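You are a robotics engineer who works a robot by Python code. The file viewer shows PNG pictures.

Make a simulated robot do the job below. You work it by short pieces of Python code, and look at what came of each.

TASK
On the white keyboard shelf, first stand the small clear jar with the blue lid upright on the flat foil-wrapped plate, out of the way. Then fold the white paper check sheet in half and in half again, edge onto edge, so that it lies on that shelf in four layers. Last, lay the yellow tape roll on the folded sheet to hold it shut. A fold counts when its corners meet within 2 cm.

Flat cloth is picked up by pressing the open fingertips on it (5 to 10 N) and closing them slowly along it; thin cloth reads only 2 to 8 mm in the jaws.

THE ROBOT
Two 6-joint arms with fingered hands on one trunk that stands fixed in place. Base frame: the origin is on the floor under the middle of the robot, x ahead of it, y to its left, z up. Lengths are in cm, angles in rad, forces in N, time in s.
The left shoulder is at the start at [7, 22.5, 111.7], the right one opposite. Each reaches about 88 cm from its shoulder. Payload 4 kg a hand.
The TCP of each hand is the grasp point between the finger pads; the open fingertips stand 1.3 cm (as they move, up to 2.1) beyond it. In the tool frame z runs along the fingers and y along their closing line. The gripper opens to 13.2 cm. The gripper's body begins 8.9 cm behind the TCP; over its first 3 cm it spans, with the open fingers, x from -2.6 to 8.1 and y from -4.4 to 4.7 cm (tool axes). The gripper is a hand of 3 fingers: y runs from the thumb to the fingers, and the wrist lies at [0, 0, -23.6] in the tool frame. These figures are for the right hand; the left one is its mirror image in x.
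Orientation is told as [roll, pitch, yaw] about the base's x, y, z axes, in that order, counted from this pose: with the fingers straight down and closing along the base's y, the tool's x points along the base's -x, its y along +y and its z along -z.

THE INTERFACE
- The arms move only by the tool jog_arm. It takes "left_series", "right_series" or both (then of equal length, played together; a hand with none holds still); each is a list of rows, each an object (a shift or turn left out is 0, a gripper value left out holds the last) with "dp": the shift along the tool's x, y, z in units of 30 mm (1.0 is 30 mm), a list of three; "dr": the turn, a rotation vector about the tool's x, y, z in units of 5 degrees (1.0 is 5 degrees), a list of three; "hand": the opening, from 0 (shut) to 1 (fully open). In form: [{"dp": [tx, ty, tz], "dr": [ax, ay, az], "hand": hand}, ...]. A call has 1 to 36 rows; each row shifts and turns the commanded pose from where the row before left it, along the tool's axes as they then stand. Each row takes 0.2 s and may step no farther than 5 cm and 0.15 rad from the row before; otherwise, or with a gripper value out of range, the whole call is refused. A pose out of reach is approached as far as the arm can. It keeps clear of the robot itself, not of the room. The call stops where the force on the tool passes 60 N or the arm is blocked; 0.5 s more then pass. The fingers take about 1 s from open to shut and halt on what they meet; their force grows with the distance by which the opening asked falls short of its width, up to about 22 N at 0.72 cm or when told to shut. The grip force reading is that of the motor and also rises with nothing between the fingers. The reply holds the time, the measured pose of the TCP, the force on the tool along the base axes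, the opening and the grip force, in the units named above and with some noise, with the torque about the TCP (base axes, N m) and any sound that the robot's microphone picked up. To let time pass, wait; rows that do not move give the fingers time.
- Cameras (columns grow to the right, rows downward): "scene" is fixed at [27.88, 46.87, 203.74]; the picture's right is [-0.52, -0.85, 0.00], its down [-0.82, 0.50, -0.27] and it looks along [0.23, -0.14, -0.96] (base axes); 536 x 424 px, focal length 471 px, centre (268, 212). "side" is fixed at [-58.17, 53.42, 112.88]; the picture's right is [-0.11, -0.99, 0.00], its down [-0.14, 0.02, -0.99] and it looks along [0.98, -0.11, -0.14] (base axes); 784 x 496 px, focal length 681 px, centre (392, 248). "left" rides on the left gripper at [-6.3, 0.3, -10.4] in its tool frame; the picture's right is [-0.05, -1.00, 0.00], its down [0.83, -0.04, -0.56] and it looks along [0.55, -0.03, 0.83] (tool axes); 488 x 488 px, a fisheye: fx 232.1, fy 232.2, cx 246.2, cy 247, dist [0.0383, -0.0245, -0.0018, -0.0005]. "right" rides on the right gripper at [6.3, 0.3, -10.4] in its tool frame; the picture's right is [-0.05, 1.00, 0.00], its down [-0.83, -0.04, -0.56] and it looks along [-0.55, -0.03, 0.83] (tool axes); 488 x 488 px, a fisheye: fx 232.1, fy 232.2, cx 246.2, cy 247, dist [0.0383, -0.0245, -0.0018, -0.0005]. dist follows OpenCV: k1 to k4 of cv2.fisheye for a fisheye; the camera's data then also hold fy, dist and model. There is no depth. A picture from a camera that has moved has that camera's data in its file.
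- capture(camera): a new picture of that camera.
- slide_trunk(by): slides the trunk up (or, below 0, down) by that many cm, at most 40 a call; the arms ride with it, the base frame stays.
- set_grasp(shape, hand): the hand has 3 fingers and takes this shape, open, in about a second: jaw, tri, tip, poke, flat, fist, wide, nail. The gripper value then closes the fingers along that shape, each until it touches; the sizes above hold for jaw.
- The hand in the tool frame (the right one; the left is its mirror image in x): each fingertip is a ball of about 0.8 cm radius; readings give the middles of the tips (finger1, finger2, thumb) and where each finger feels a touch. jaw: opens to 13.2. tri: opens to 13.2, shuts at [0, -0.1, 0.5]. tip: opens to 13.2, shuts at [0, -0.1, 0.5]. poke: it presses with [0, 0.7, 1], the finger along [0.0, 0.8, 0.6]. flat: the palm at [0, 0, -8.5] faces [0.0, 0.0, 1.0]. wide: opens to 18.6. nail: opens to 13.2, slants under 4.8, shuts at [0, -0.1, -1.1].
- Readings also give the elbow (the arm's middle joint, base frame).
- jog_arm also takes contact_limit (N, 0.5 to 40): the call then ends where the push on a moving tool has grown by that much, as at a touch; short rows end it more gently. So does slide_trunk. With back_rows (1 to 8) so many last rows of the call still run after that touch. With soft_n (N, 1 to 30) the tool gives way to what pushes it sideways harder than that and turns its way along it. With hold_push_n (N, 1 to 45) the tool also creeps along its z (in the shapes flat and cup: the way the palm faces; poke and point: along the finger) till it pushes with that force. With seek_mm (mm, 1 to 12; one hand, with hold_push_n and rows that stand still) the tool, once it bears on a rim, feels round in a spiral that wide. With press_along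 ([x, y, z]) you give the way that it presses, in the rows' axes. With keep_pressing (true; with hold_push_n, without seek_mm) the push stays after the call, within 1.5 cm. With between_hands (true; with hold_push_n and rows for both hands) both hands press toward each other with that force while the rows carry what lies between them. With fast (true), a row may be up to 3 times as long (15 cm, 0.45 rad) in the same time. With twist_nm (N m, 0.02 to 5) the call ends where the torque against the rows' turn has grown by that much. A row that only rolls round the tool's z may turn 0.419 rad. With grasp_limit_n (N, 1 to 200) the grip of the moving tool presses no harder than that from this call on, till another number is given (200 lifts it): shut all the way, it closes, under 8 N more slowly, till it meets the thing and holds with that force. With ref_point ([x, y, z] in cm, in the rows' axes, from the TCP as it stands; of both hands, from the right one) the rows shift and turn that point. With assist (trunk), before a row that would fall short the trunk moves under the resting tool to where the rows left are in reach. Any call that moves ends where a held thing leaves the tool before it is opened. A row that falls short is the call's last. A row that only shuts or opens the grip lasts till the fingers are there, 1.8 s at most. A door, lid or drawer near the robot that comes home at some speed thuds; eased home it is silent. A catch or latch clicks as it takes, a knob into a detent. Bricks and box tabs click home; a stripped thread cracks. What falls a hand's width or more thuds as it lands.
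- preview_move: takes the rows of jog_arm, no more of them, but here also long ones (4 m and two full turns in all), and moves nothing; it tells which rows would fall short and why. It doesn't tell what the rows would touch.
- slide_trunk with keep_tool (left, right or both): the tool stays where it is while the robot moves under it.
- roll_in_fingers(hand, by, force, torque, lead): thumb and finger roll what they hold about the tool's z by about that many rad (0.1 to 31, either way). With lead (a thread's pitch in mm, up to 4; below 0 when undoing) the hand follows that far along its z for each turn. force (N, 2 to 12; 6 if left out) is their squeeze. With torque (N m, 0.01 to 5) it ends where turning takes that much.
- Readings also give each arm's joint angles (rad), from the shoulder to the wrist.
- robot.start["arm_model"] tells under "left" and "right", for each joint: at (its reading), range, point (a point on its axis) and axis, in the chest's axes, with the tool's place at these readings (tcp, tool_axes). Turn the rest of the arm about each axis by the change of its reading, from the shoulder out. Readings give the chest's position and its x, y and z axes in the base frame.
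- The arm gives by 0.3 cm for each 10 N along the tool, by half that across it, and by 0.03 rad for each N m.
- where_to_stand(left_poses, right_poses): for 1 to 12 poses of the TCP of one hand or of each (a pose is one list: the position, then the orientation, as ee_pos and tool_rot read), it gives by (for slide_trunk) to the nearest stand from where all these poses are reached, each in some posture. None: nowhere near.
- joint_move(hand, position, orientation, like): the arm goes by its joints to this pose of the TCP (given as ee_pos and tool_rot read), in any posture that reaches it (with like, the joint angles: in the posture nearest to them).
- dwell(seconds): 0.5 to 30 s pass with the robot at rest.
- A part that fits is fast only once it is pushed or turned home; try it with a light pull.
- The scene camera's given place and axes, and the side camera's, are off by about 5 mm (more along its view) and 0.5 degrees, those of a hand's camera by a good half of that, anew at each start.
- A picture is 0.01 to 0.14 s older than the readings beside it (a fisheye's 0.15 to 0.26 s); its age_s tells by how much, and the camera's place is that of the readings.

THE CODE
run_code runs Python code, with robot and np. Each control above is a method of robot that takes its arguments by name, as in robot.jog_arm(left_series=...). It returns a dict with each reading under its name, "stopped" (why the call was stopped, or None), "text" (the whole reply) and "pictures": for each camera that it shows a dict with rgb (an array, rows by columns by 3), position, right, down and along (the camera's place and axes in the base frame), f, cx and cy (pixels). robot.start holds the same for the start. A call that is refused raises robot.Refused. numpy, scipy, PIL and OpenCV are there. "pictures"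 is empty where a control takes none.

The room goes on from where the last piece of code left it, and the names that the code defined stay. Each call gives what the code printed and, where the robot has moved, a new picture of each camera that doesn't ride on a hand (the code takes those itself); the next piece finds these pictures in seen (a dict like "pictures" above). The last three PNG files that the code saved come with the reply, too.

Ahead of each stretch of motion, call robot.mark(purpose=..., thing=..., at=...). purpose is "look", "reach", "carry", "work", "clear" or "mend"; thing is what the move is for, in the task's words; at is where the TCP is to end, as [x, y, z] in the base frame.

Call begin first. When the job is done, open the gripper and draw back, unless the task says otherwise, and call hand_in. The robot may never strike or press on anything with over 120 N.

Request:
begin()

```text
The code runs in /workdir/runs/start0.
time: 0.0
left_ee_pos: [65.95, 22.52, 97.88]
left_tool_rot: [0.0, 0.002, -0.002]
left_force: [0.1, 0.3, -0.6]
left_moment: [-0.01, -0.03, -0.03]
left_gripper_width: 13.19
left_grasp_force: 0.1
left_shape: jaw
left_fingertips: [[-1.21, 7.44, 0.48], [1.13, 7.43, 0.5], [-0.01, -7.53, 0.34]]
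left_joint angles: [2.309, 0.0, 0.0, 1.101, 0.0, -1.19, 1.569]
left_elbow: [33.02, 22.65, 131.32]
right_ee_pos: [64.27, -8.32, 93.89]
right_tool_rot: [-0.006, 0.0, -0.008]
right_force: [0.9, -0.2, -0.6]
right_moment: [0.0, 0.01, 0.01]
right_gripper_width: 13.2
right_grasp_force: 0.0
right_shape: jaw
right_fingertips: [[1.19, 7.37, 0.55], [-1.25, 7.39, 0.52], [-0.05, -7.51, 0.43]]
right_joint angles: [2.281, -0.3, 0.0, 1.134, 0.206, -1.115, -1.419]
right_elbow: [32.36, -12.77, 129.66]
trunk travel left (down, up): [-65.0, 19.0]
chest position: [2.24, 0.0, 111.62]
chest axes: [[0.9998, 0.0, -0.0192], [0.0, 1.0, 0.0], [0.0192, 0.0, 0.9998]]
at 0 s; pictures: scene, side
```

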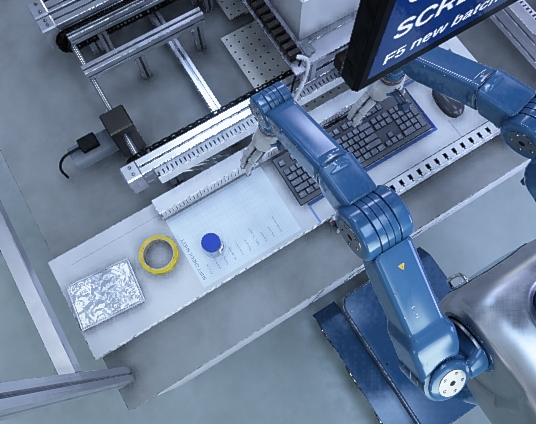

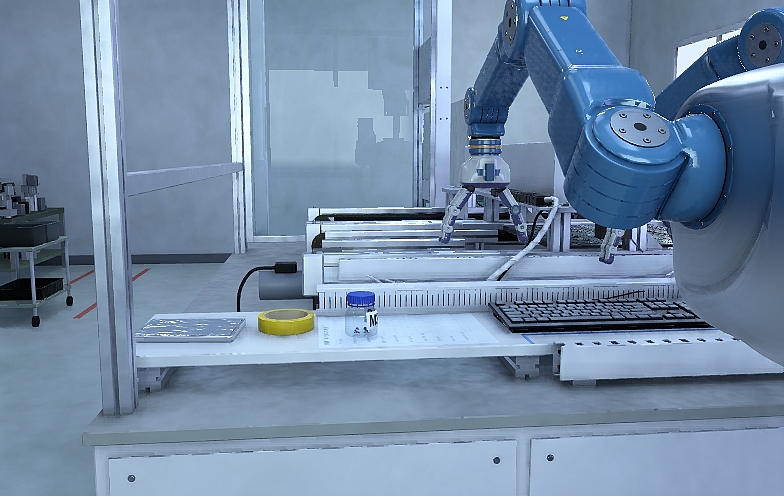

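```python
from PIL import Image
import cv2
print(robot.start.keys())
P=robot.start['pictures']
for k,v in P.items():
    print(k,{a:b for a,b in v.items() if a!='rgb'})
def up(img,box,s,name):
    im=Image.fromarray(img).crop(box); im=im.resize((im.width*s,im.height*s),Image.BICUBIC); im.save(name)
up(P['scene']['rgb'],(40,130,340,370),4,'a.png')
up(P['side']['rgb'],(110,260,570,400),3,'b.png')
r=robot.capture(camera='left')
print(r.keys()); print(r['text'])
L=r['pictures']['left']; print({a:b for a,b in L.items() if a!='rgb'})
up(L['rgb'],(0,0,488,488),2,'c.png')
print(robot.start['arm_model'])
```

```text
dict_keys(['stopped', 'text', 'time', 'left_ee_pos', 'left_tool_rot', 'left_force', 'left_moment', 'left_gripper_width', 'left_grasp_force', 'left_shape', 'left_fingertips', 'left_joint angles', 'left_elbow', 'right_ee_pos', 'right_tool_rot', 'right_force', 'right_moment', 'right_gripper_width', 'right_grasp_force', 'right_shape', 'right_fingertips', 'right_joint angles', 'right_elbow', 'trunk travel left (down, up)', 'chest position', 'chest axes', 'pictures', 'arm_model'])
scene {'position': array([ 27.88,  46.87, 203.74]), 'right': array([-0.5236, -0.852 ,  0.    ]), 'down': array([-0.8194,  0.5036, -0.2737]), 'along': array([ 0.2332, -0.1433, -0.9618]), 'f': 470.8, 'cx': 268.0, 'cy': 212.0, 'age_s': 0.08}
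right {'position': array([ 57.77,  -7.85, 104.19]), 'right': array([ 0.0615,  0.9981, -0.0055]), 'down': array([ 0.83  , -0.0481,  0.5558]), 'along': array([ 0.5544, -0.0388, -0.8313]), 'f': 232.1, 'cx': 246.2, 'cy': 247.0, 'fy': 232.2, 'dist': array([ 0.0383, -0.0245, -0.0018, -0.0005]), 'model': 'fisheye', 'age_s': 0.219}
left {'position': array([ 72.15,  22.63, 108.14]), 'right': array([ 5.110e-02, -9.987e-01, -9.000e-04]), 'down': array([-0.8293, -0.0429,  0.5572]), 'along': array([-0.5565, -0.0278, -0.8304]), 'f': 232.1, 'cx': 246.2, 'cy': 247.0, 'fy': 232.2, 'dist': array([ 0.0383, -0.0245, -0.0018, -0.0005]), 'model': 'fisheye', 'age_s': 0.207}
side {'position': array([-58.17,  53.42, 112.88]), 'right': array([-0.1137, -0.9935,  0.    ]), 'down': array([-0.1371,  0.0157, -0.9904]), 'along': array([ 0.984 , -0.1126, -0.138 ]), 'f': 681.4, 'cx': 392.0, 'cy': 248.0, 'age_s': 0.096}
dict_keys(['stopped', 'text', 'taken', 'pictures'])
taken
{'position': array([ 72.15,  22.63, 108.14]), 'right': array([ 5.110e-02, -9.987e-01, -9.000e-04]), 'down': array([-0.8293, -0.0429,  0.5572]), 'along': array([-0.5565, -0.0278, -0.8304]), 'f': 232.1, 'cx': 246.2, 'cy': 247.0, 'fy': 232.2, 'dist': array([ 0.0383, -0.0245, -0.0018, -0.0005]), 'model': 'fisheye', 'age_s': 0.207}
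{'left': {'at': [2.3089, 0.0, 0.0, 1.1006, 0.00087, -1.19066, 1.5694], 'range': [[-1.15192, 2.96706], [-0.40143, 2.56563], [0.0, 0.0], [0.03491, 2.51327], [-2.86234, 2.86234], [-2.00713, 2.00713], [-3.00197, 3.00197]], 'point': [[4.85, 15.5, 0.14], [4.85, 22.5, 0.14], [11.88, 22.5, 6.78], [30.35, 22.5, 20.11], [40.93, 22.5, 19.52], [61.25, 22.5, 12.26], [61.46, 22.49, 6.76]], 'axis': [[0.0, -1.0, 0.0], [-0.687, 0.0, 0.7267], [0.0, 0.0, 0.0], [0.0, 1.0, 0.0], [-0.9417, 0.0, 0.3366], [0.0003, -1.0, 0.0008], [-0.0369, 0.0008, 0.9993]], 'slides': [False, False, False, False, False, False, False], 'tcp': [62.13, 22.48, -11.36], 'tool_axes': [[-0.9993, 0.0011, -0.0369], [0.0011, 1.0, -0.0007], [0.0369, -0.0008, -0.9993]]}, 'right': {'at': [2.28115, -0.30055, 0.0, 1.13394, 0.20647, -1.11492, -1.41983], 'range': [[-1.15192, 2.96706], [-0.40143, 2.56563], [0.0, 0.0], [0.03491, 2.51327], [-2.86234, 2.86234], [-2.00713, 2.00713], [-3.00197, 3.00197]], 'point': [[4.85, -15.5, 0.14], [4.85, -22.5, 0.14], [11.74, -19.64, 6.3], [29.82, -12.95, 18.43], [40.1, -10.87, 16.99], [59.64, -8.17, 8.22], [59.86, -8.19, 2.73]], 'axis': [[0.0, -1.0, 0.0], [0.6665, 0.0, -0.7455], [0.0, 0.0, 0.0], [-0.2207, 0.9552, -0.1973], [0.9052, 0.1253, -0.406], [0.1416, -0.9899, 0.0102], [0.0389, -0.0047, -0.9992]], 'slides': [False, False, False, False, False, False, False], 'tcp': [60.56, -8.28, -15.39], 'tool_axes': [[-0.9992, 0.0087, -0.0389], [0.0089, 1.0, -0.0044], [0.0389, -0.0047, -0.9992]]}}
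at 0 s; pictures: a.png, b.png, c.png
```

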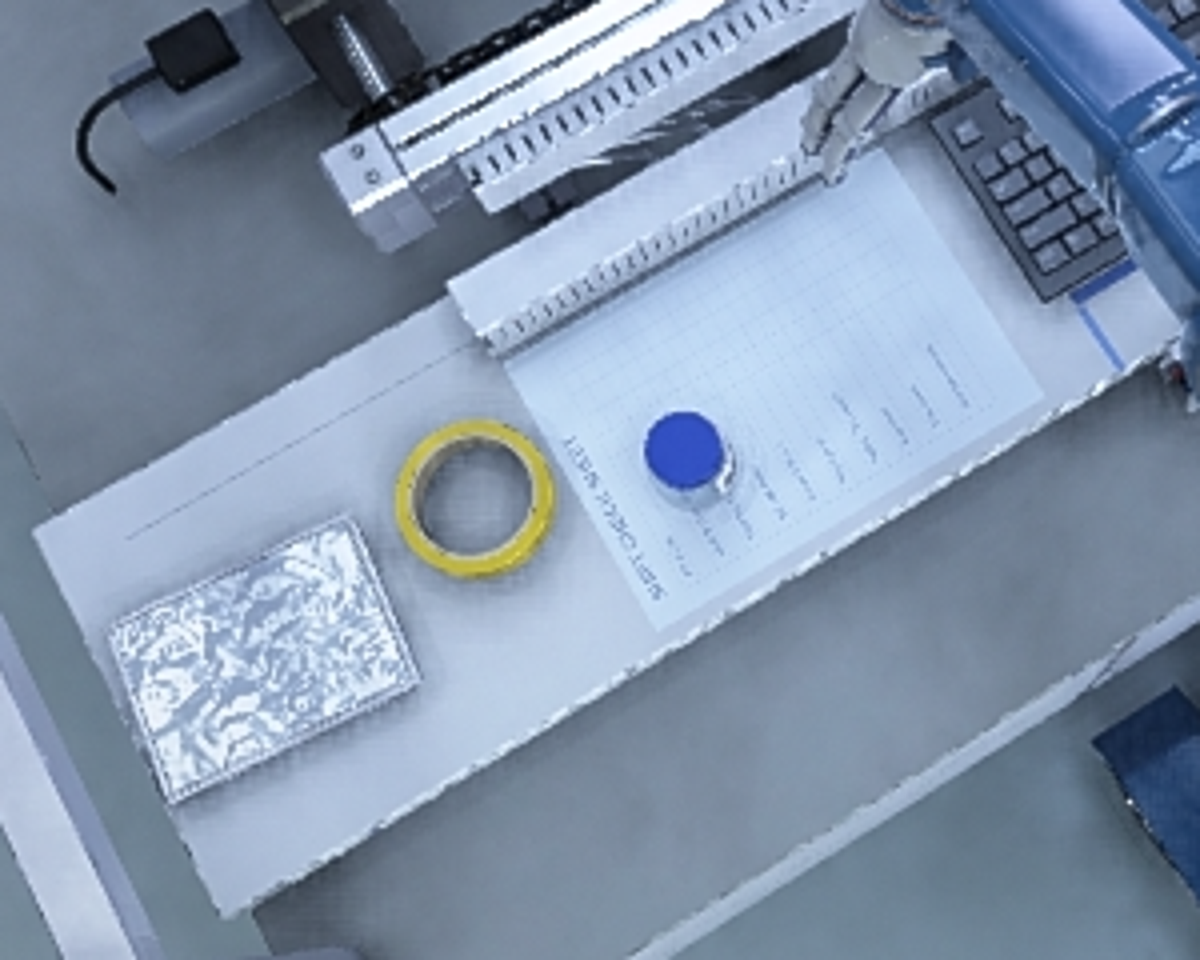

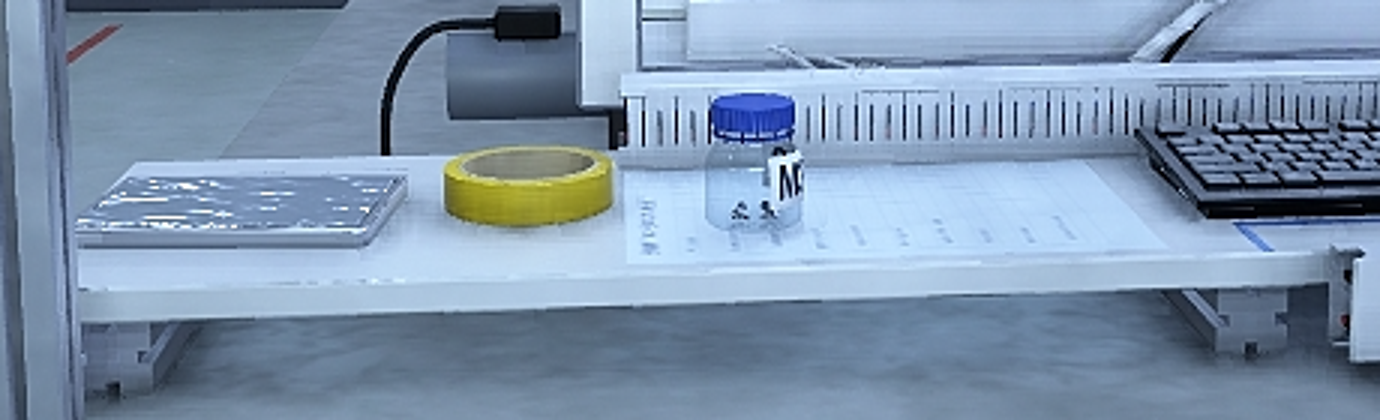

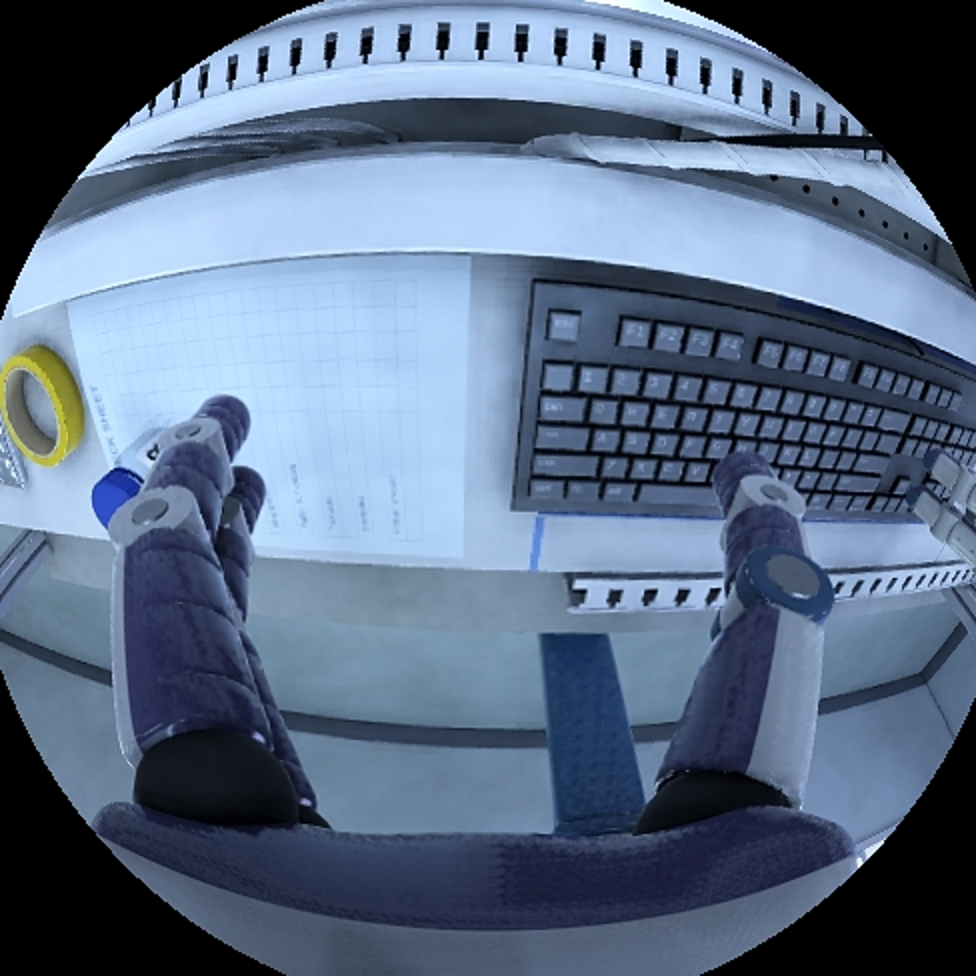

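```python
def ray(c,u,v):
    if c.get('model')=='fisheye':
        K=np.array([[c['f'],0,c['cx']],[0,c['fy'],c['cy']],[0,0,1.]])
        xd=(u-c['cx'])/c['f']; yd=(v-c['cy'])/c['fy']; td=np.hypot(xd,yd); k=c['dist']; t=td
        for _ in range(30):
            fv=t*(1+k[0]*t**2+k[1]*t**4+k[2]*t**6+k[3]*t**8)-td
            df=1+3*k[0]*t**2+5*k[1]*t**4+7*k[2]*t**6+9*k[3]*t**8
            t-=fv/df
        s=np.sin(t)/max(td,1e-9)
        d=c['right']*xd*s+c['down']*yd*s+c['along']*np.cos(t)
    else:
        d=c['right']*(u-c['cx'])/c['f']+c['down']*(v-c['cy'])/c['f']+c['along']
    return np.array(c['position'],float),d/np.linalg.norm(d)
def proj(c,p):
    q=np.array(p,float)-c['position']; x,y,z=q@c['right'],q@c['down'],q@c['along']
    if c.get('model')=='fisheye':
        r=np.hypot(x,y); t=np.arctan2(r,z); k=c['dist']
        td=t*(1+k[0]*t**2+k[1]*t**4+k[2]*t**6+k[3]*t**8)
        return np.array([c['cx']+c['f']*td*x/r,c['cy']+c['fy']*td*y/r])
    return np.array([c['cx']+c['f']*x/z,c['cy']+c['f']*y/z])
def onz(c,u,v,z):
    o,d=ray(c,u,v); return o+d*(z-o[2])/d[2]
def tri(*obs):
    A=np.zeros((3,3));b=np.zeros(3); rs=[ray(*o) for o in obs]
    for o,d in rs:
        M=np.eye(3)-np.outer(d,d);A+=M;b+=M@o
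    p=np.linalg.solve(A,b)
    return p.round(2),[round(float(np.linalg.norm(np.cross(p-o,d))),2) for o,d in rs]
S=P['scene'];D=P['side']
sa=lambda x,y:(S,40+x/4-0.5,130+y/4-0.5)
sb=lambda x,y:(D,110+x/3-0.5,260+y/3-0.5)
sc=lambda x,y:(L,x/2-0.5,y/2-0.5)
print('near right',tri(sa(1044,397),sb(1168,249),sc(464,557)))
print('near left',tri(sa(657,632),sb(628,263)))
print('far right',tri(sa(886,150),sb(1087,160)))
print('far left',tri(sa(503,362),sb(625,170)))
print('lid',tri(sa(684,449),sb(753,101)))
print('tape',tri(sa(474,497),sb(528,163)))
print('plate fr',tri(sa(353,516),sb(407,172)))
print('plate nr',tri(sa(419,683),sb(368,232)))
print('shelf far left',tri(sa(35,530),sb(135,163)))
print('blue tape',tri(sa(1120,367),sb(1272,250),sc(535,570)))
print('kb corner',tri(sa(1044,301),sb(1205,208),sc(512,510)))
print('duct top near',tri(sa(485,338),sb(622,97)))
print('duct top far',tri(sa(447,282),sb(620,74)))
R_=robot.capture(camera='right')['pictures']['right']
up(R_['rgb'],(0,0,488,488),2,'c.png')
up(P['scene']['rgb'],(0,0,536,424),2,'a.png')
up(P['side']['rgb'],(0,0,784,496),2,'b.png')
```

```text
near right (array([48.84, 23.6 , 81.82]), [0.19, 0.25, 0.1])
near left (array([48.85, 53.2 , 81.96]), [0.18, 0.18])
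far right (array([69.41, 23.36, 81.92]), [0.24, 0.24])
far left (array([69.89, 53.18, 81.99]), [0.14, 0.14])
lid (array([56.62, 45.87, 89.03]), [0.13, 0.13])
tape (array([62.1 , 58.91, 84.46]), [0.11, 0.11])
plate fr (array([65.42, 66.31, 83.31]), [0.08, 0.08])
plate nr (array([53.83, 67.5 , 82.78]), [0.26, 0.26])
shelf far left (array([75.92, 84.68, 81.88]), [0.05, 0.05])
blue tape (array([47.85, 18.1 , 81.87]), [0.28, 0.33, 0.12])
kb corner (array([54.11, 20.2 , 82.73]), [0.3, 0.46, 0.3])
duct top near (array([70.31, 53.23, 86.65]), [0.07, 0.07])
duct top far (array([74.69, 53.43, 87.3 ]), [0.17, 0.17])
at 0 s; pictures: c.png, a.png, b.png
```

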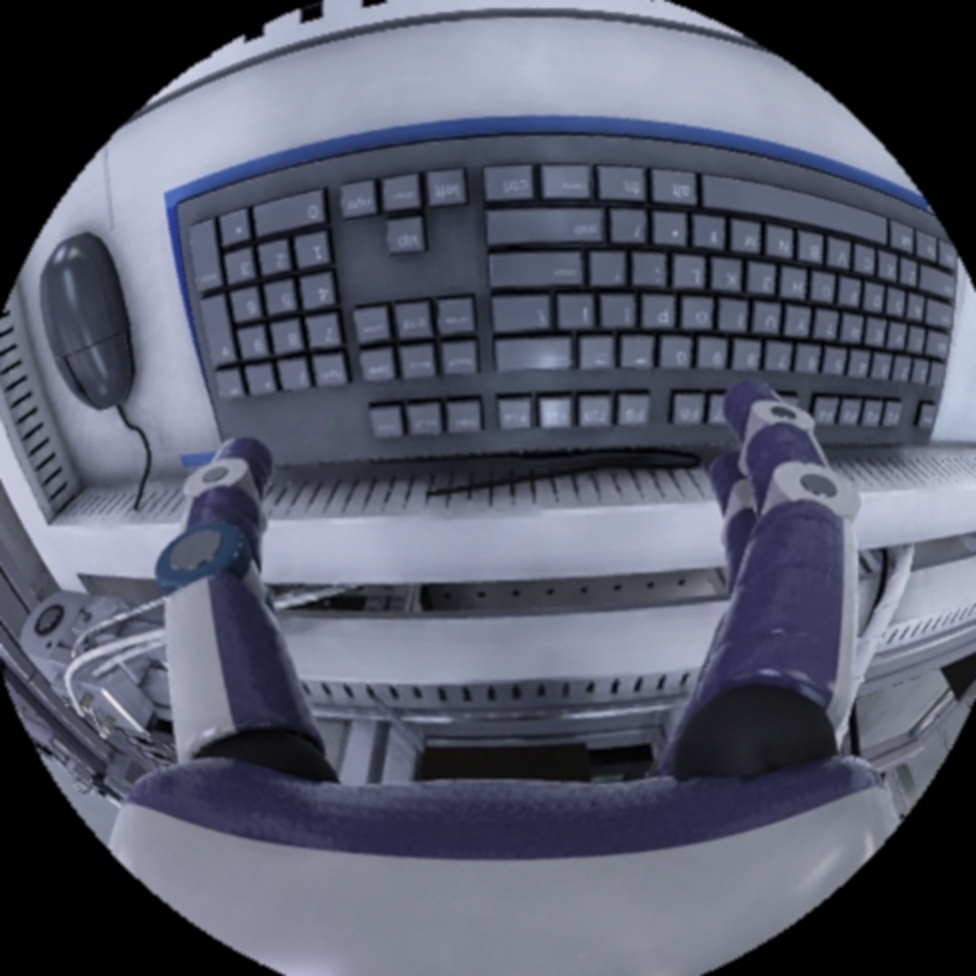

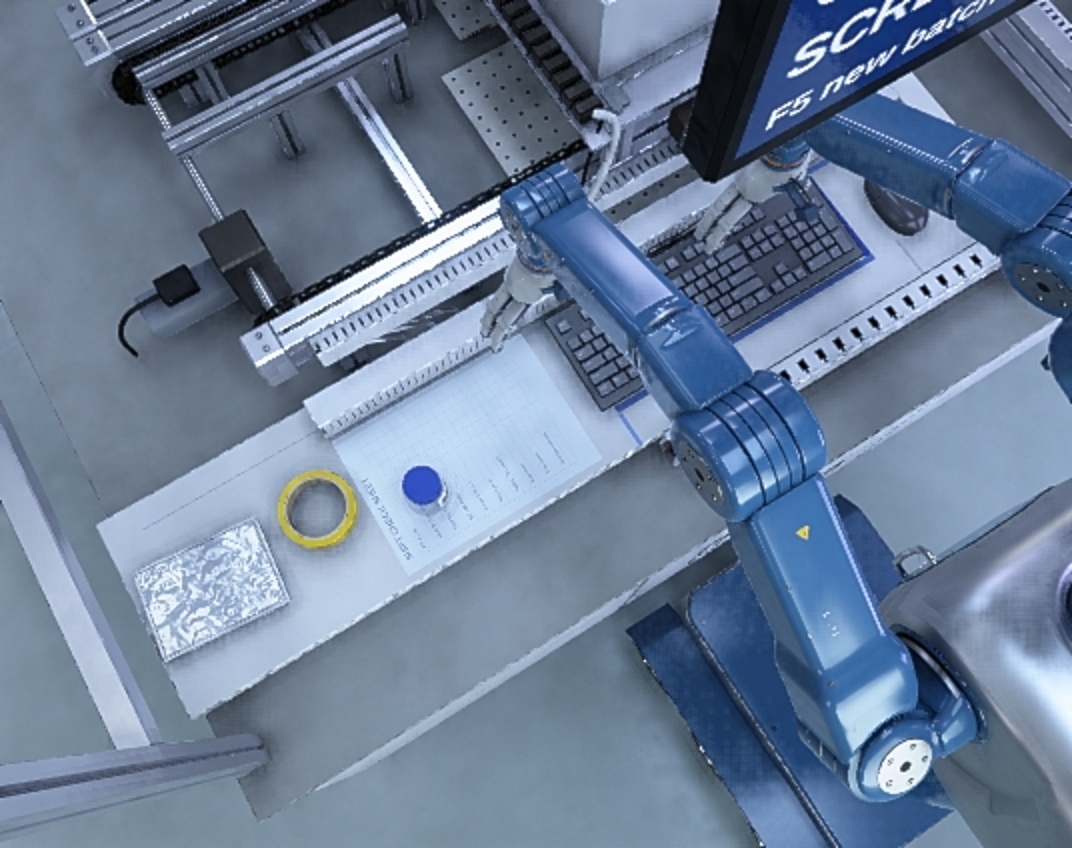

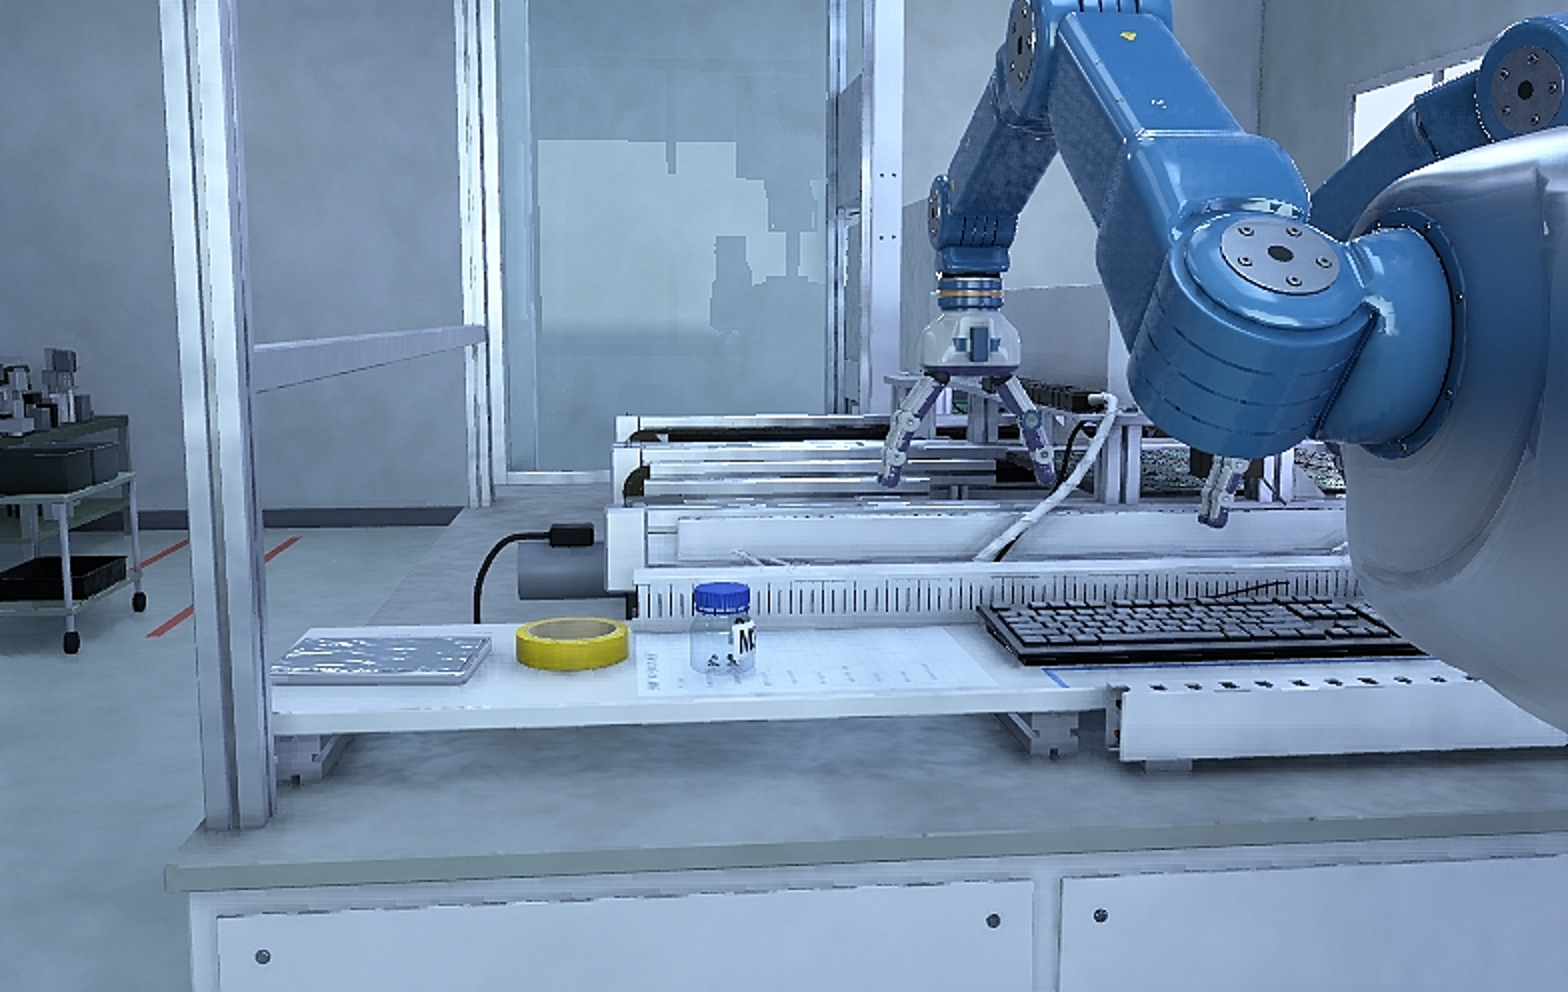

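```python
def ortho(c,z,x0=40,x1=80,y0=10,y1=90,s=14,name=None,grid=True):
    H=int((x1-x0)*s);W=int((y1-y0)*s)
    X=x1-(np.arange(H)+.5)/s;Y=y1-(np.arange(W)+.5)/s
    XX,YY=np.meshgrid(X,Y,indexing='ij')
    q=np.stack([XX,YY,np.full_like(XX,z)],-1)-c['position']
    x,y,zz=q@c['right'],q@c['down'],q@c['along']
    if c.get('model')=='fisheye':
        r=np.hypot(x,y)+1e-9; t=np.arctan2(r,zz); k=c['dist']
        td=t*(1+k[0]*t**2+k[1]*t**4+k[2]*t**6+k[3]*t**8)
        u=c['cx']+c['f']*td*x/r; v=c['cy']+c['fy']*td*y/r
        u[t>1.3]=-10
    else:
        u=c['cx']+c['f']*x/zz; v=c['cy']+c['f']*y/zz
    im=cv2.remap(np.ascontiguousarray(c['rgb']),u.astype(np.float32),v.astype(np.float32),cv2.INTER_CUBIC)
    if grid:
        for xx in range(int(np.ceil(x0/5)*5),int(x1)+1,5):
            for yy in range(int(np.ceil(y0/5)*5),int(y1)+1,5):
                cv2.drawMarker(im,(int((y1-yy)*s),int((x1-xx)*s)),(255,0,0),cv2.MARKER_CROSS,7,1)
            cv2.putText(im,str(xx),(2,int((x1-xx)*s)+4),0,0.45,(255,0,0),1)
        for yy in range(int(np.ceil(y0/5)*5),int(y1)+1,5):
            cv2.putText(im,str(yy),(int((y1-yy)*s)-8,12),0,0.45,(255,0,0),1)
    if name: Image.fromarray(im).save(name)
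    return im
ortho(S,81.9,30,85,10,95,14,'a.png')
s2=lambda x,y:(S,x/2-.5,y/2-.5); d2=lambda x,y:(D,x/2-.5,y/2-.5)
print('post base',tri(s2(262,750),d2(268,825)))
print('beam at post',tri(s2(160,742),d2(256,390)),tri(s2(118,748),d2(256,345)),tri(s2(140,745),d2(256,345)))
for z in (105,108,110,112):
    print(z,onz(*s2(160,742),z),onz(*s2(0,397),z),onz(*s2(118,748),z))
print('table corner',tri(s2(258,818),d2(165,868)))
print('plate',[onz(*sa(*p),83.0).round(1) for p in [(353,516),(419,683),(170,803),(108,630)]])
print('shelf edge',[onz(*sa(*p),81.9).round(1) for p in [(225,917),(680,650),(1120,372)]])
for x,y in [(256,345),(256,390),(485,325),(485,343)]:
    o,d=ray(*d2(x,y)); print([(o+d*(yy-o[1])/d[1]).round(1) for yy in (76,78,80,82,84)])
up(P['scene']['rgb'],(0,250,200,424),5,'b.png')
```

```text
post base (array([40.46, 80.39, 75.6 ]), [0.37, 0.37])
beam at post (array([ 43.25,  80.25, 107.08]), [0.3, 0.3]) (array([ 44.46,  81.47, 110.6 ]), [1.39, 1.39]) (array([ 43.53,  80.48, 110.38]), [0.63, 0.63])
105 [ 43.52373375  81.28732622 105.        ] [ 85.46549813  80.7916059  105.        ] [ 45.19397068  85.08512115 105.        ]
108 [ 43.04843294  80.24163067 108.        ] [ 83.7158881   79.76097173 108.        ] [ 44.66792337  83.92403787 108.        ]
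110 [ 42.73156574  79.5445003  110.        ] [ 82.54948141  79.07388228 110.        ] [ 44.31722516  83.14998235 110.        ]
112 [ 42.41469854  78.84736993 112.        ] [ 81.38307473  78.38679284 112.        ] [ 43.96652695  82.37592682 112.        ]
table corner (array([33.4 , 84.94, 75.49]), [0.0, 0.0])
plate [array([65.5, 66.4, 83. ]), array([53.8, 67.7, 83. ]), array([55.3, 84.3, 83. ]), array([67.1, 83.1, 83. ])]
shelf edge [array([47.6, 84.7, 81.9]), array([47.1, 52.7, 81.9]), array([47.7, 18.5, 81.9])]
[array([ 28.7,  76. , 110.6]), array([ 36.4,  78. , 110.4]), array([ 44.1,  80. , 110.2]), array([ 51.8,  82. , 110. ]), array([ 59.4,  84. , 109.8])]
[array([ 28.1,  76. , 107.9]), array([ 35.8,  78. , 107.4]), array([ 43.4,  80. , 107. ]), array([ 51.1,  82. , 106.5]), array([ 58.7,  84. , 106.1])]
[array([164.4,  76. , 110.1]), array([184.1,  78. , 109.8]), array([203.8,  80. , 109.6]), array([223.5,  82. , 109.3]), array([243.3,  84. , 109.1])]
[array([163.6,  76. , 107.2]), array([183.2,  78. , 106.7]), array([202.8,  80. , 106.2]), array([222.5,  82. , 105.7]), array([242.1,  84. , 105.2])]
at 0 s; pictures: a.png, b.png
```

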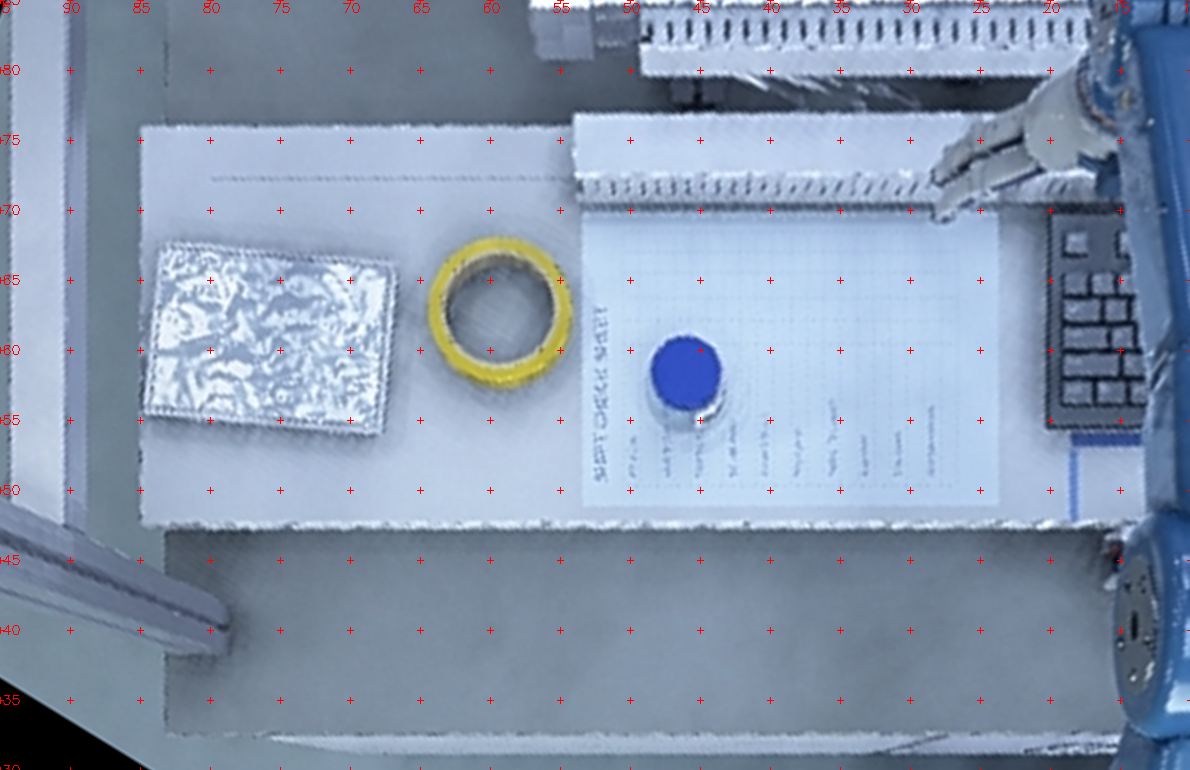

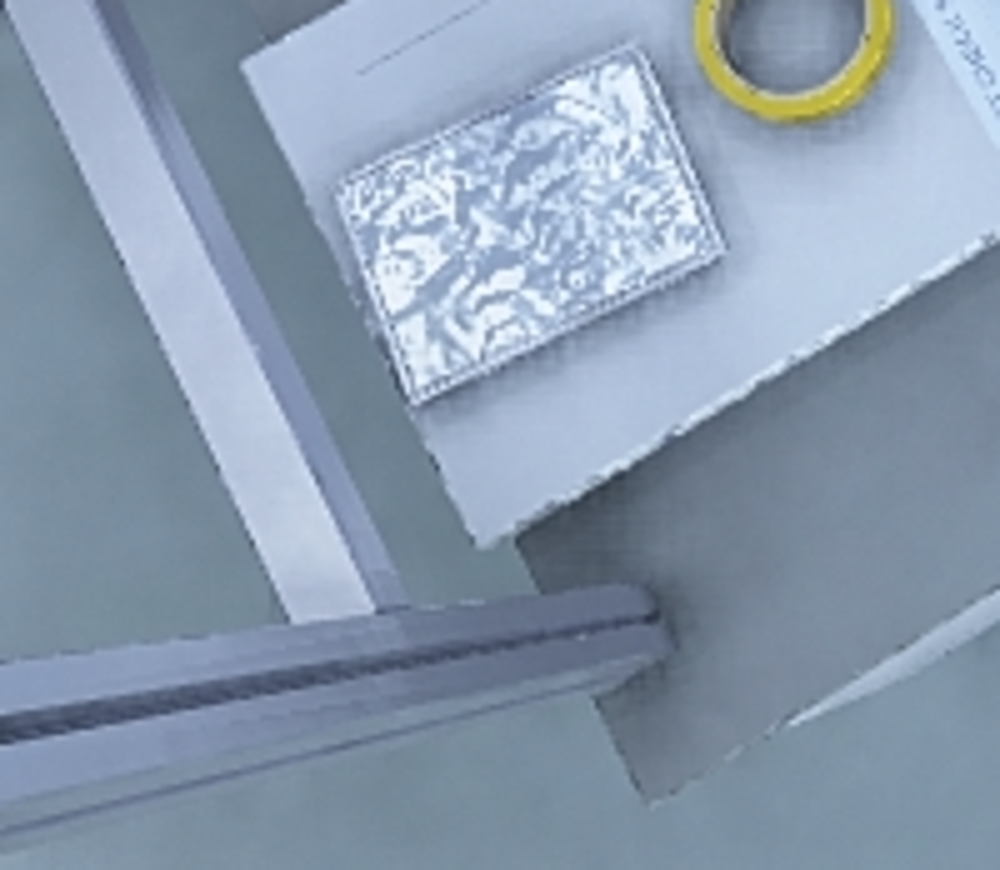

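```python
from scipy.spatial.transform import Rotation as Rot, Slerp, RotationSpline
from scipy.interpolate import PchipInterpolator, CubicSpline
from scipy.optimize import least_squares
R0=np.diag([-1.,1,-1]); rad=np.deg2rad
def Rrpy(r): return Rot.from_euler('xyz',r).as_matrix()@R0
def rpy(R): return Rot.from_matrix(R@R0.T).as_euler('xyz')
def Rax(ax,deg):
    v={'x':[1,0,0],'y':[0,1,0],'z':[0,0,1]}[ax] if isinstance(ax,str) else ax
    return Rot.from_rotvec(np.array(v,float)/np.linalg.norm(v)*rad(deg)).as_matrix()
last=robot.start
AM=robot.start['arm_model']
def fk(q,hand='left',dz=0,st=None):
    st=st or last
    m=AM[hand]; R=np.eye(3); t=np.zeros(3); pts=[]
    for i in range(7):
        p=np.array(m['point'][i]); a=np.array(m['axis'][i]); pts.append(R@p+t)
        if np.linalg.norm(a)<.5: continue
        Ri=Rot.from_rotvec(a/np.linalg.norm(a)*(q[i]-m['at'][i])).as_matrix()
        t=t+R@(p-Ri@p); R=R@Ri
    C=np.array(st['chest axes']).T; c=np.array(st['chest position'])+[0,0,dz]
    return C@(R@np.array(m['tcp'])+t)+c, C@R@np.array(m['tool_axes']).T, [C@p+c for p in pts]
def ik(p,R,q0=None,hand='left',dz=0):
    m=AM[hand]; idx=[0,1,3,4,5,6]
    q0=np.array(last[hand+'_joint angles'] if q0 is None else q0,float)
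    lo=np.array([m['range'][i][0] for i in idx]);hi=np.array([m['range'][i][1] for i in idx])
    def full(x): q=np.zeros(7);q[idx]=x;return q
    def res(x):
        a,b,_=fk(full(x),hand,dz); return np.r_[a-p,20*Rot.from_matrix(b@R.T).as_rotvec()]
    s=least_squares(res,np.clip(q0[idx],lo+1e-4,hi-1e-4),bounds=(lo,hi))
    return full(s.x),float(np.linalg.norm(s.fun))
np.set_printoptions(precision=2,suppress=True,linewidth=150)
print(fk(last['left_joint angles'])[:2])
def show(p,R,dz=0,q0=None,hand='left'):
    q,e=ik(np.array(p,float),R,q0,hand,dz); pts=fk(q,hand,dz)[2]
    print(np.array(p),'dz',dz,'q',q,'err %.2f'%e,'elbow',pts[3].round(0),'wrist',pts[5].round(0)); return q
Rm=Rax('z',-90)@R0
Rjar=Rax('z',-25)@Rax('x',22)@Rm
print(Rjar)
for p in [(56.5,45.9,85),(56.5,45.9,93),(60,73,86),(60,73,93)]: show(p,Rjar)
for dz in (0,-10,-20):
  print()
  for tilt in (90,70,55,45,30):
    show((46,38.3,82),Rax('y',-tilt)@Rm,dz)
  for tilt in (0,-10,-20):
    show((64.5,38.3,84),Rax('y',-tilt)@Rm,dz)
```

```text
(array([64.14, 22.5 , 99.06]), array([[-1.  ,  0.  ,  0.02],
       [ 0.  ,  1.  ,  0.  ],
       [-0.02,  0.  , -1.  ]]))
[[ 0.39  0.91  0.16]
 [ 0.84 -0.42  0.34]
 [ 0.37  0.   -0.93]]
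[56.5 45.9 85. ] dz 0 q [ 2.33  0.48  0.    1.62 -1.11 -0.65  0.08] err 0.00 elbow [ 30.  37. 129.] wrist [ 53.  38. 107.]
[56.5 45.9 93. ] dz 0 q [ 2.51  0.48  0.    1.63 -1.   -0.8  -0.06] err 0.00 elbow [ 26.  37. 133.] wrist [ 53.  38. 115.]
[60 73 86] dz 0 q [ 1.61  0.72  0.    0.19 -0.21 -1.05 -1.09] err 0.55 elbow [ 32.  44. 110.] wrist [ 56.  64. 108.]
[60 73 93] dz 0 q [ 1.76  0.72  0.    0.19 -0.29 -1.16 -1.1 ] err 0.52 elbow [ 32.  44. 113.] wrist [ 56.  64. 115.]

[46.  38.3 82. ] dz 0 q [ 2.35  2.13  0.    2.1  -1.52  0.65 -0.8 ] err 0.00 elbow [-3. 50. 97.] wrist [22. 38. 82.]
[46.  38.3 82. ] dz 0 q [ 2.73  1.89  0.    2.3  -2.86 -0.87  1.05] err 7.84 elbow [  6.  53. 101.] wrist [32. 35. 96.]
[46.  38.3 82. ] dz 0 q [ 2.66  1.73  0.    2.35 -2.86 -0.93  1.22] err 4.15 elbow [  7.  54. 106.] wrist [31. 34. 97.]
[46.  38.3 82. ] dz 0 q [ 2.64  1.57  0.    2.35 -2.74 -0.91  1.29] err 3.01 elbow [ 10.  55. 110.] wrist [31. 35. 98.]
[46.  38.3 82. ] dz 0 q [ 2.83  1.57  0.    2.25 -2.17 -0.99  0.87] err 1.06 elbow [ 10.  55. 111.] wrist [ 35.  37. 103.]
[64.5 38.3 84. ] dz 0 q [ 1.99  0.3   0.    0.95 -0.14 -1.03 -0.2 ] err 0.00 elbow [ 36.  32. 121.] wrist [ 64.  38. 108.]
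[64.5 38.3 84. ] dz 0 q [ 1.74  0.26  0.    0.47 -0.09 -1.44 -0.23] err 0.00 elbow [ 38.  31. 114.] wrist [ 69.  38. 107.]
[64.5 38.3 84. ] dz 0 q [ 1.59  0.24  0.    0.19 -0.09 -1.66 -0.24] err 2.17 elbow [ 38.  30. 109.] wrist [ 69.  38. 107.]

[46.  38.3 82. ] dz -10 q [ 2.94  1.73  0.    2.51 -2.86 -1.18  1.29] err 12.32 elbow [ 9. 54. 96.] wrist [30. 31. 96.]
[46.  38.3 82. ] dz -10 q [ 2.86  1.65  0.    2.51 -2.86 -1.18  1.35] err 7.42 elbow [ 9. 55. 98.] wrist [30. 31. 94.]
[46.  38.3 82. ] dz -10 q [ 2.9   1.57  0.    2.51 -2.68 -1.2   1.31] err 5.68 elbow [ 10.  55. 101.] wrist [30. 31. 96.]
[46.  38.3 82. ] dz -10 q [ 2.97  1.4   0.    2.43 -2.33 -1.08  1.22] err 4.70 elbow [ 11.  54. 107.] wrist [33. 32. 99.]
[46.  38.3 82. ] dz -10 q [ 2.97  1.15  0.    2.26 -1.79 -0.89  0.93] err 2.76 elbow [ 12.  52. 114.] wrist [ 37.  36. 102.]
[64.5 38.3 84. ] dz -10 q [ 2.16  0.3   0.    0.94 -0.18 -1.21 -0.19] err 0.00 elbow [ 34.  32. 116.] wrist [ 64.  38. 108.]
[64.5 38.3 84. ] dz -10 q [ 1.89  0.26  0.    0.44 -0.12 -1.61 -0.23] err 0.00 elbow [ 38.  31. 109.] wrist [ 69.  38. 107.]
[64.5 38.3 84. ] dz -10 q [ 1.75  0.24  0.    0.19 -0.12 -1.81 -0.25] err 2.18 elbow [ 38.  30. 104.] wrist [ 69.  37. 107.]

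[46.  38.3 82. ] dz -20 q [ 2.97  1.22  0.    2.51 -2.86 -1.14  1.8 ] err 11.20 elbow [ 12.  53. 102.] wrist [31. 30. 90.]
[46.  38.3 82. ] dz -20 q [ 2.97  1.34  0.    2.51 -2.84 -1.13  1.63] err 8.38 elbow [11. 54. 98.] wrist [31. 31. 89.]
[46.  38.3 82. ] dz -20 q [ 2.97  0.95  0.    2.51 -2.53 -1.    1.78] err 7.93 elbow [ 13.  49. 110.] wrist [32. 29. 92.]
[46.  38.3 82. ] dz -20 q [ 2.97  0.76  0.    2.45 -2.26 -0.82  1.7 ] err 8.08 elbow [ 14.  45. 114.] wrist [34. 29. 94.]
[46.  38.3 82. ] dz -20 q [ 2.97  0.67  0.    2.03 -1.03 -0.77  0.5 ] err 6.17 elbow [ 14.  42. 116.] wrist [ 42.  36. 102.]
[64.5 38.3 84. ] dz -20 q [ 2.23  0.28  0.    0.76 -0.17 -1.45 -0.2 ] err 0.00 elbow [ 33.  31. 108.] wrist [ 64.  38. 108.]
[64.5 38.3 84. ] dz -20 q [ 1.92  0.24  0.    0.19 -0.13 -1.86 -0.25] err 0.76 elbow [ 38.  30. 100.] wrist [ 67.  38. 107.]
[64.5 38.3 84. ] dz -20 q [ 1.9   0.23  0.    0.19 -0.16 -1.93 -0.26] err 3.23 elbow [38. 30. 99.] wrist [ 68.  37. 106.]
at 0 s; pictures: none, as the robot has not moved
```

```python
def tips(st,hand='left'):
    R=Rrpy(st[hand+'_tool_rot']); return [np.array(st[hand+'_ee_pos'])+R@np.array(t) for t in st[hand+'_fingertips']]
def overlay(c,pts,box,s,name,cols=None):
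    im=np.array(Image.fromarray(c['rgb']).crop(box).resize(((box[2]-box[0])*s,(box[3]-box[1])*s),Image.BICUBIC))
    for i,p in enumerate(pts):
        u,v=proj(c,p); cv2.drawMarker(im,(int((u+.5-box[0])*s),int((v+.5-box[1])*s)),cols[i] if cols else (255,0,0),cv2.MARKER_CROSS,10,1)
    Image.fromarray(im).save(name)
a,b,pts=fk(last['left_joint angles'])
ee=np.array(last['left_ee_pos'])
pp=tips(last)+[ee,ee+[0,0,23.6]]+[a,pts[5],pts[3]]+[a+b@np.array(t) for t in last['left_fingertips']]
cols=[(255,0,0)]*5+[(0,255,0)]*6
overlay(S,pp,(210,60,410,270),5,'a.png',cols); overlay(D,pp,(420,0,600,270),4,'b.png',cols)
print(robot.where_to_stand(left_poses=[list([60,73,86])+list(rpy(Rjar))]))
```

```text
{'stopped': None, 'text': 'by: None', 'by': None, 'pictures': {}}
at 0 s; pictures: scene, side, a.png, b.png
```

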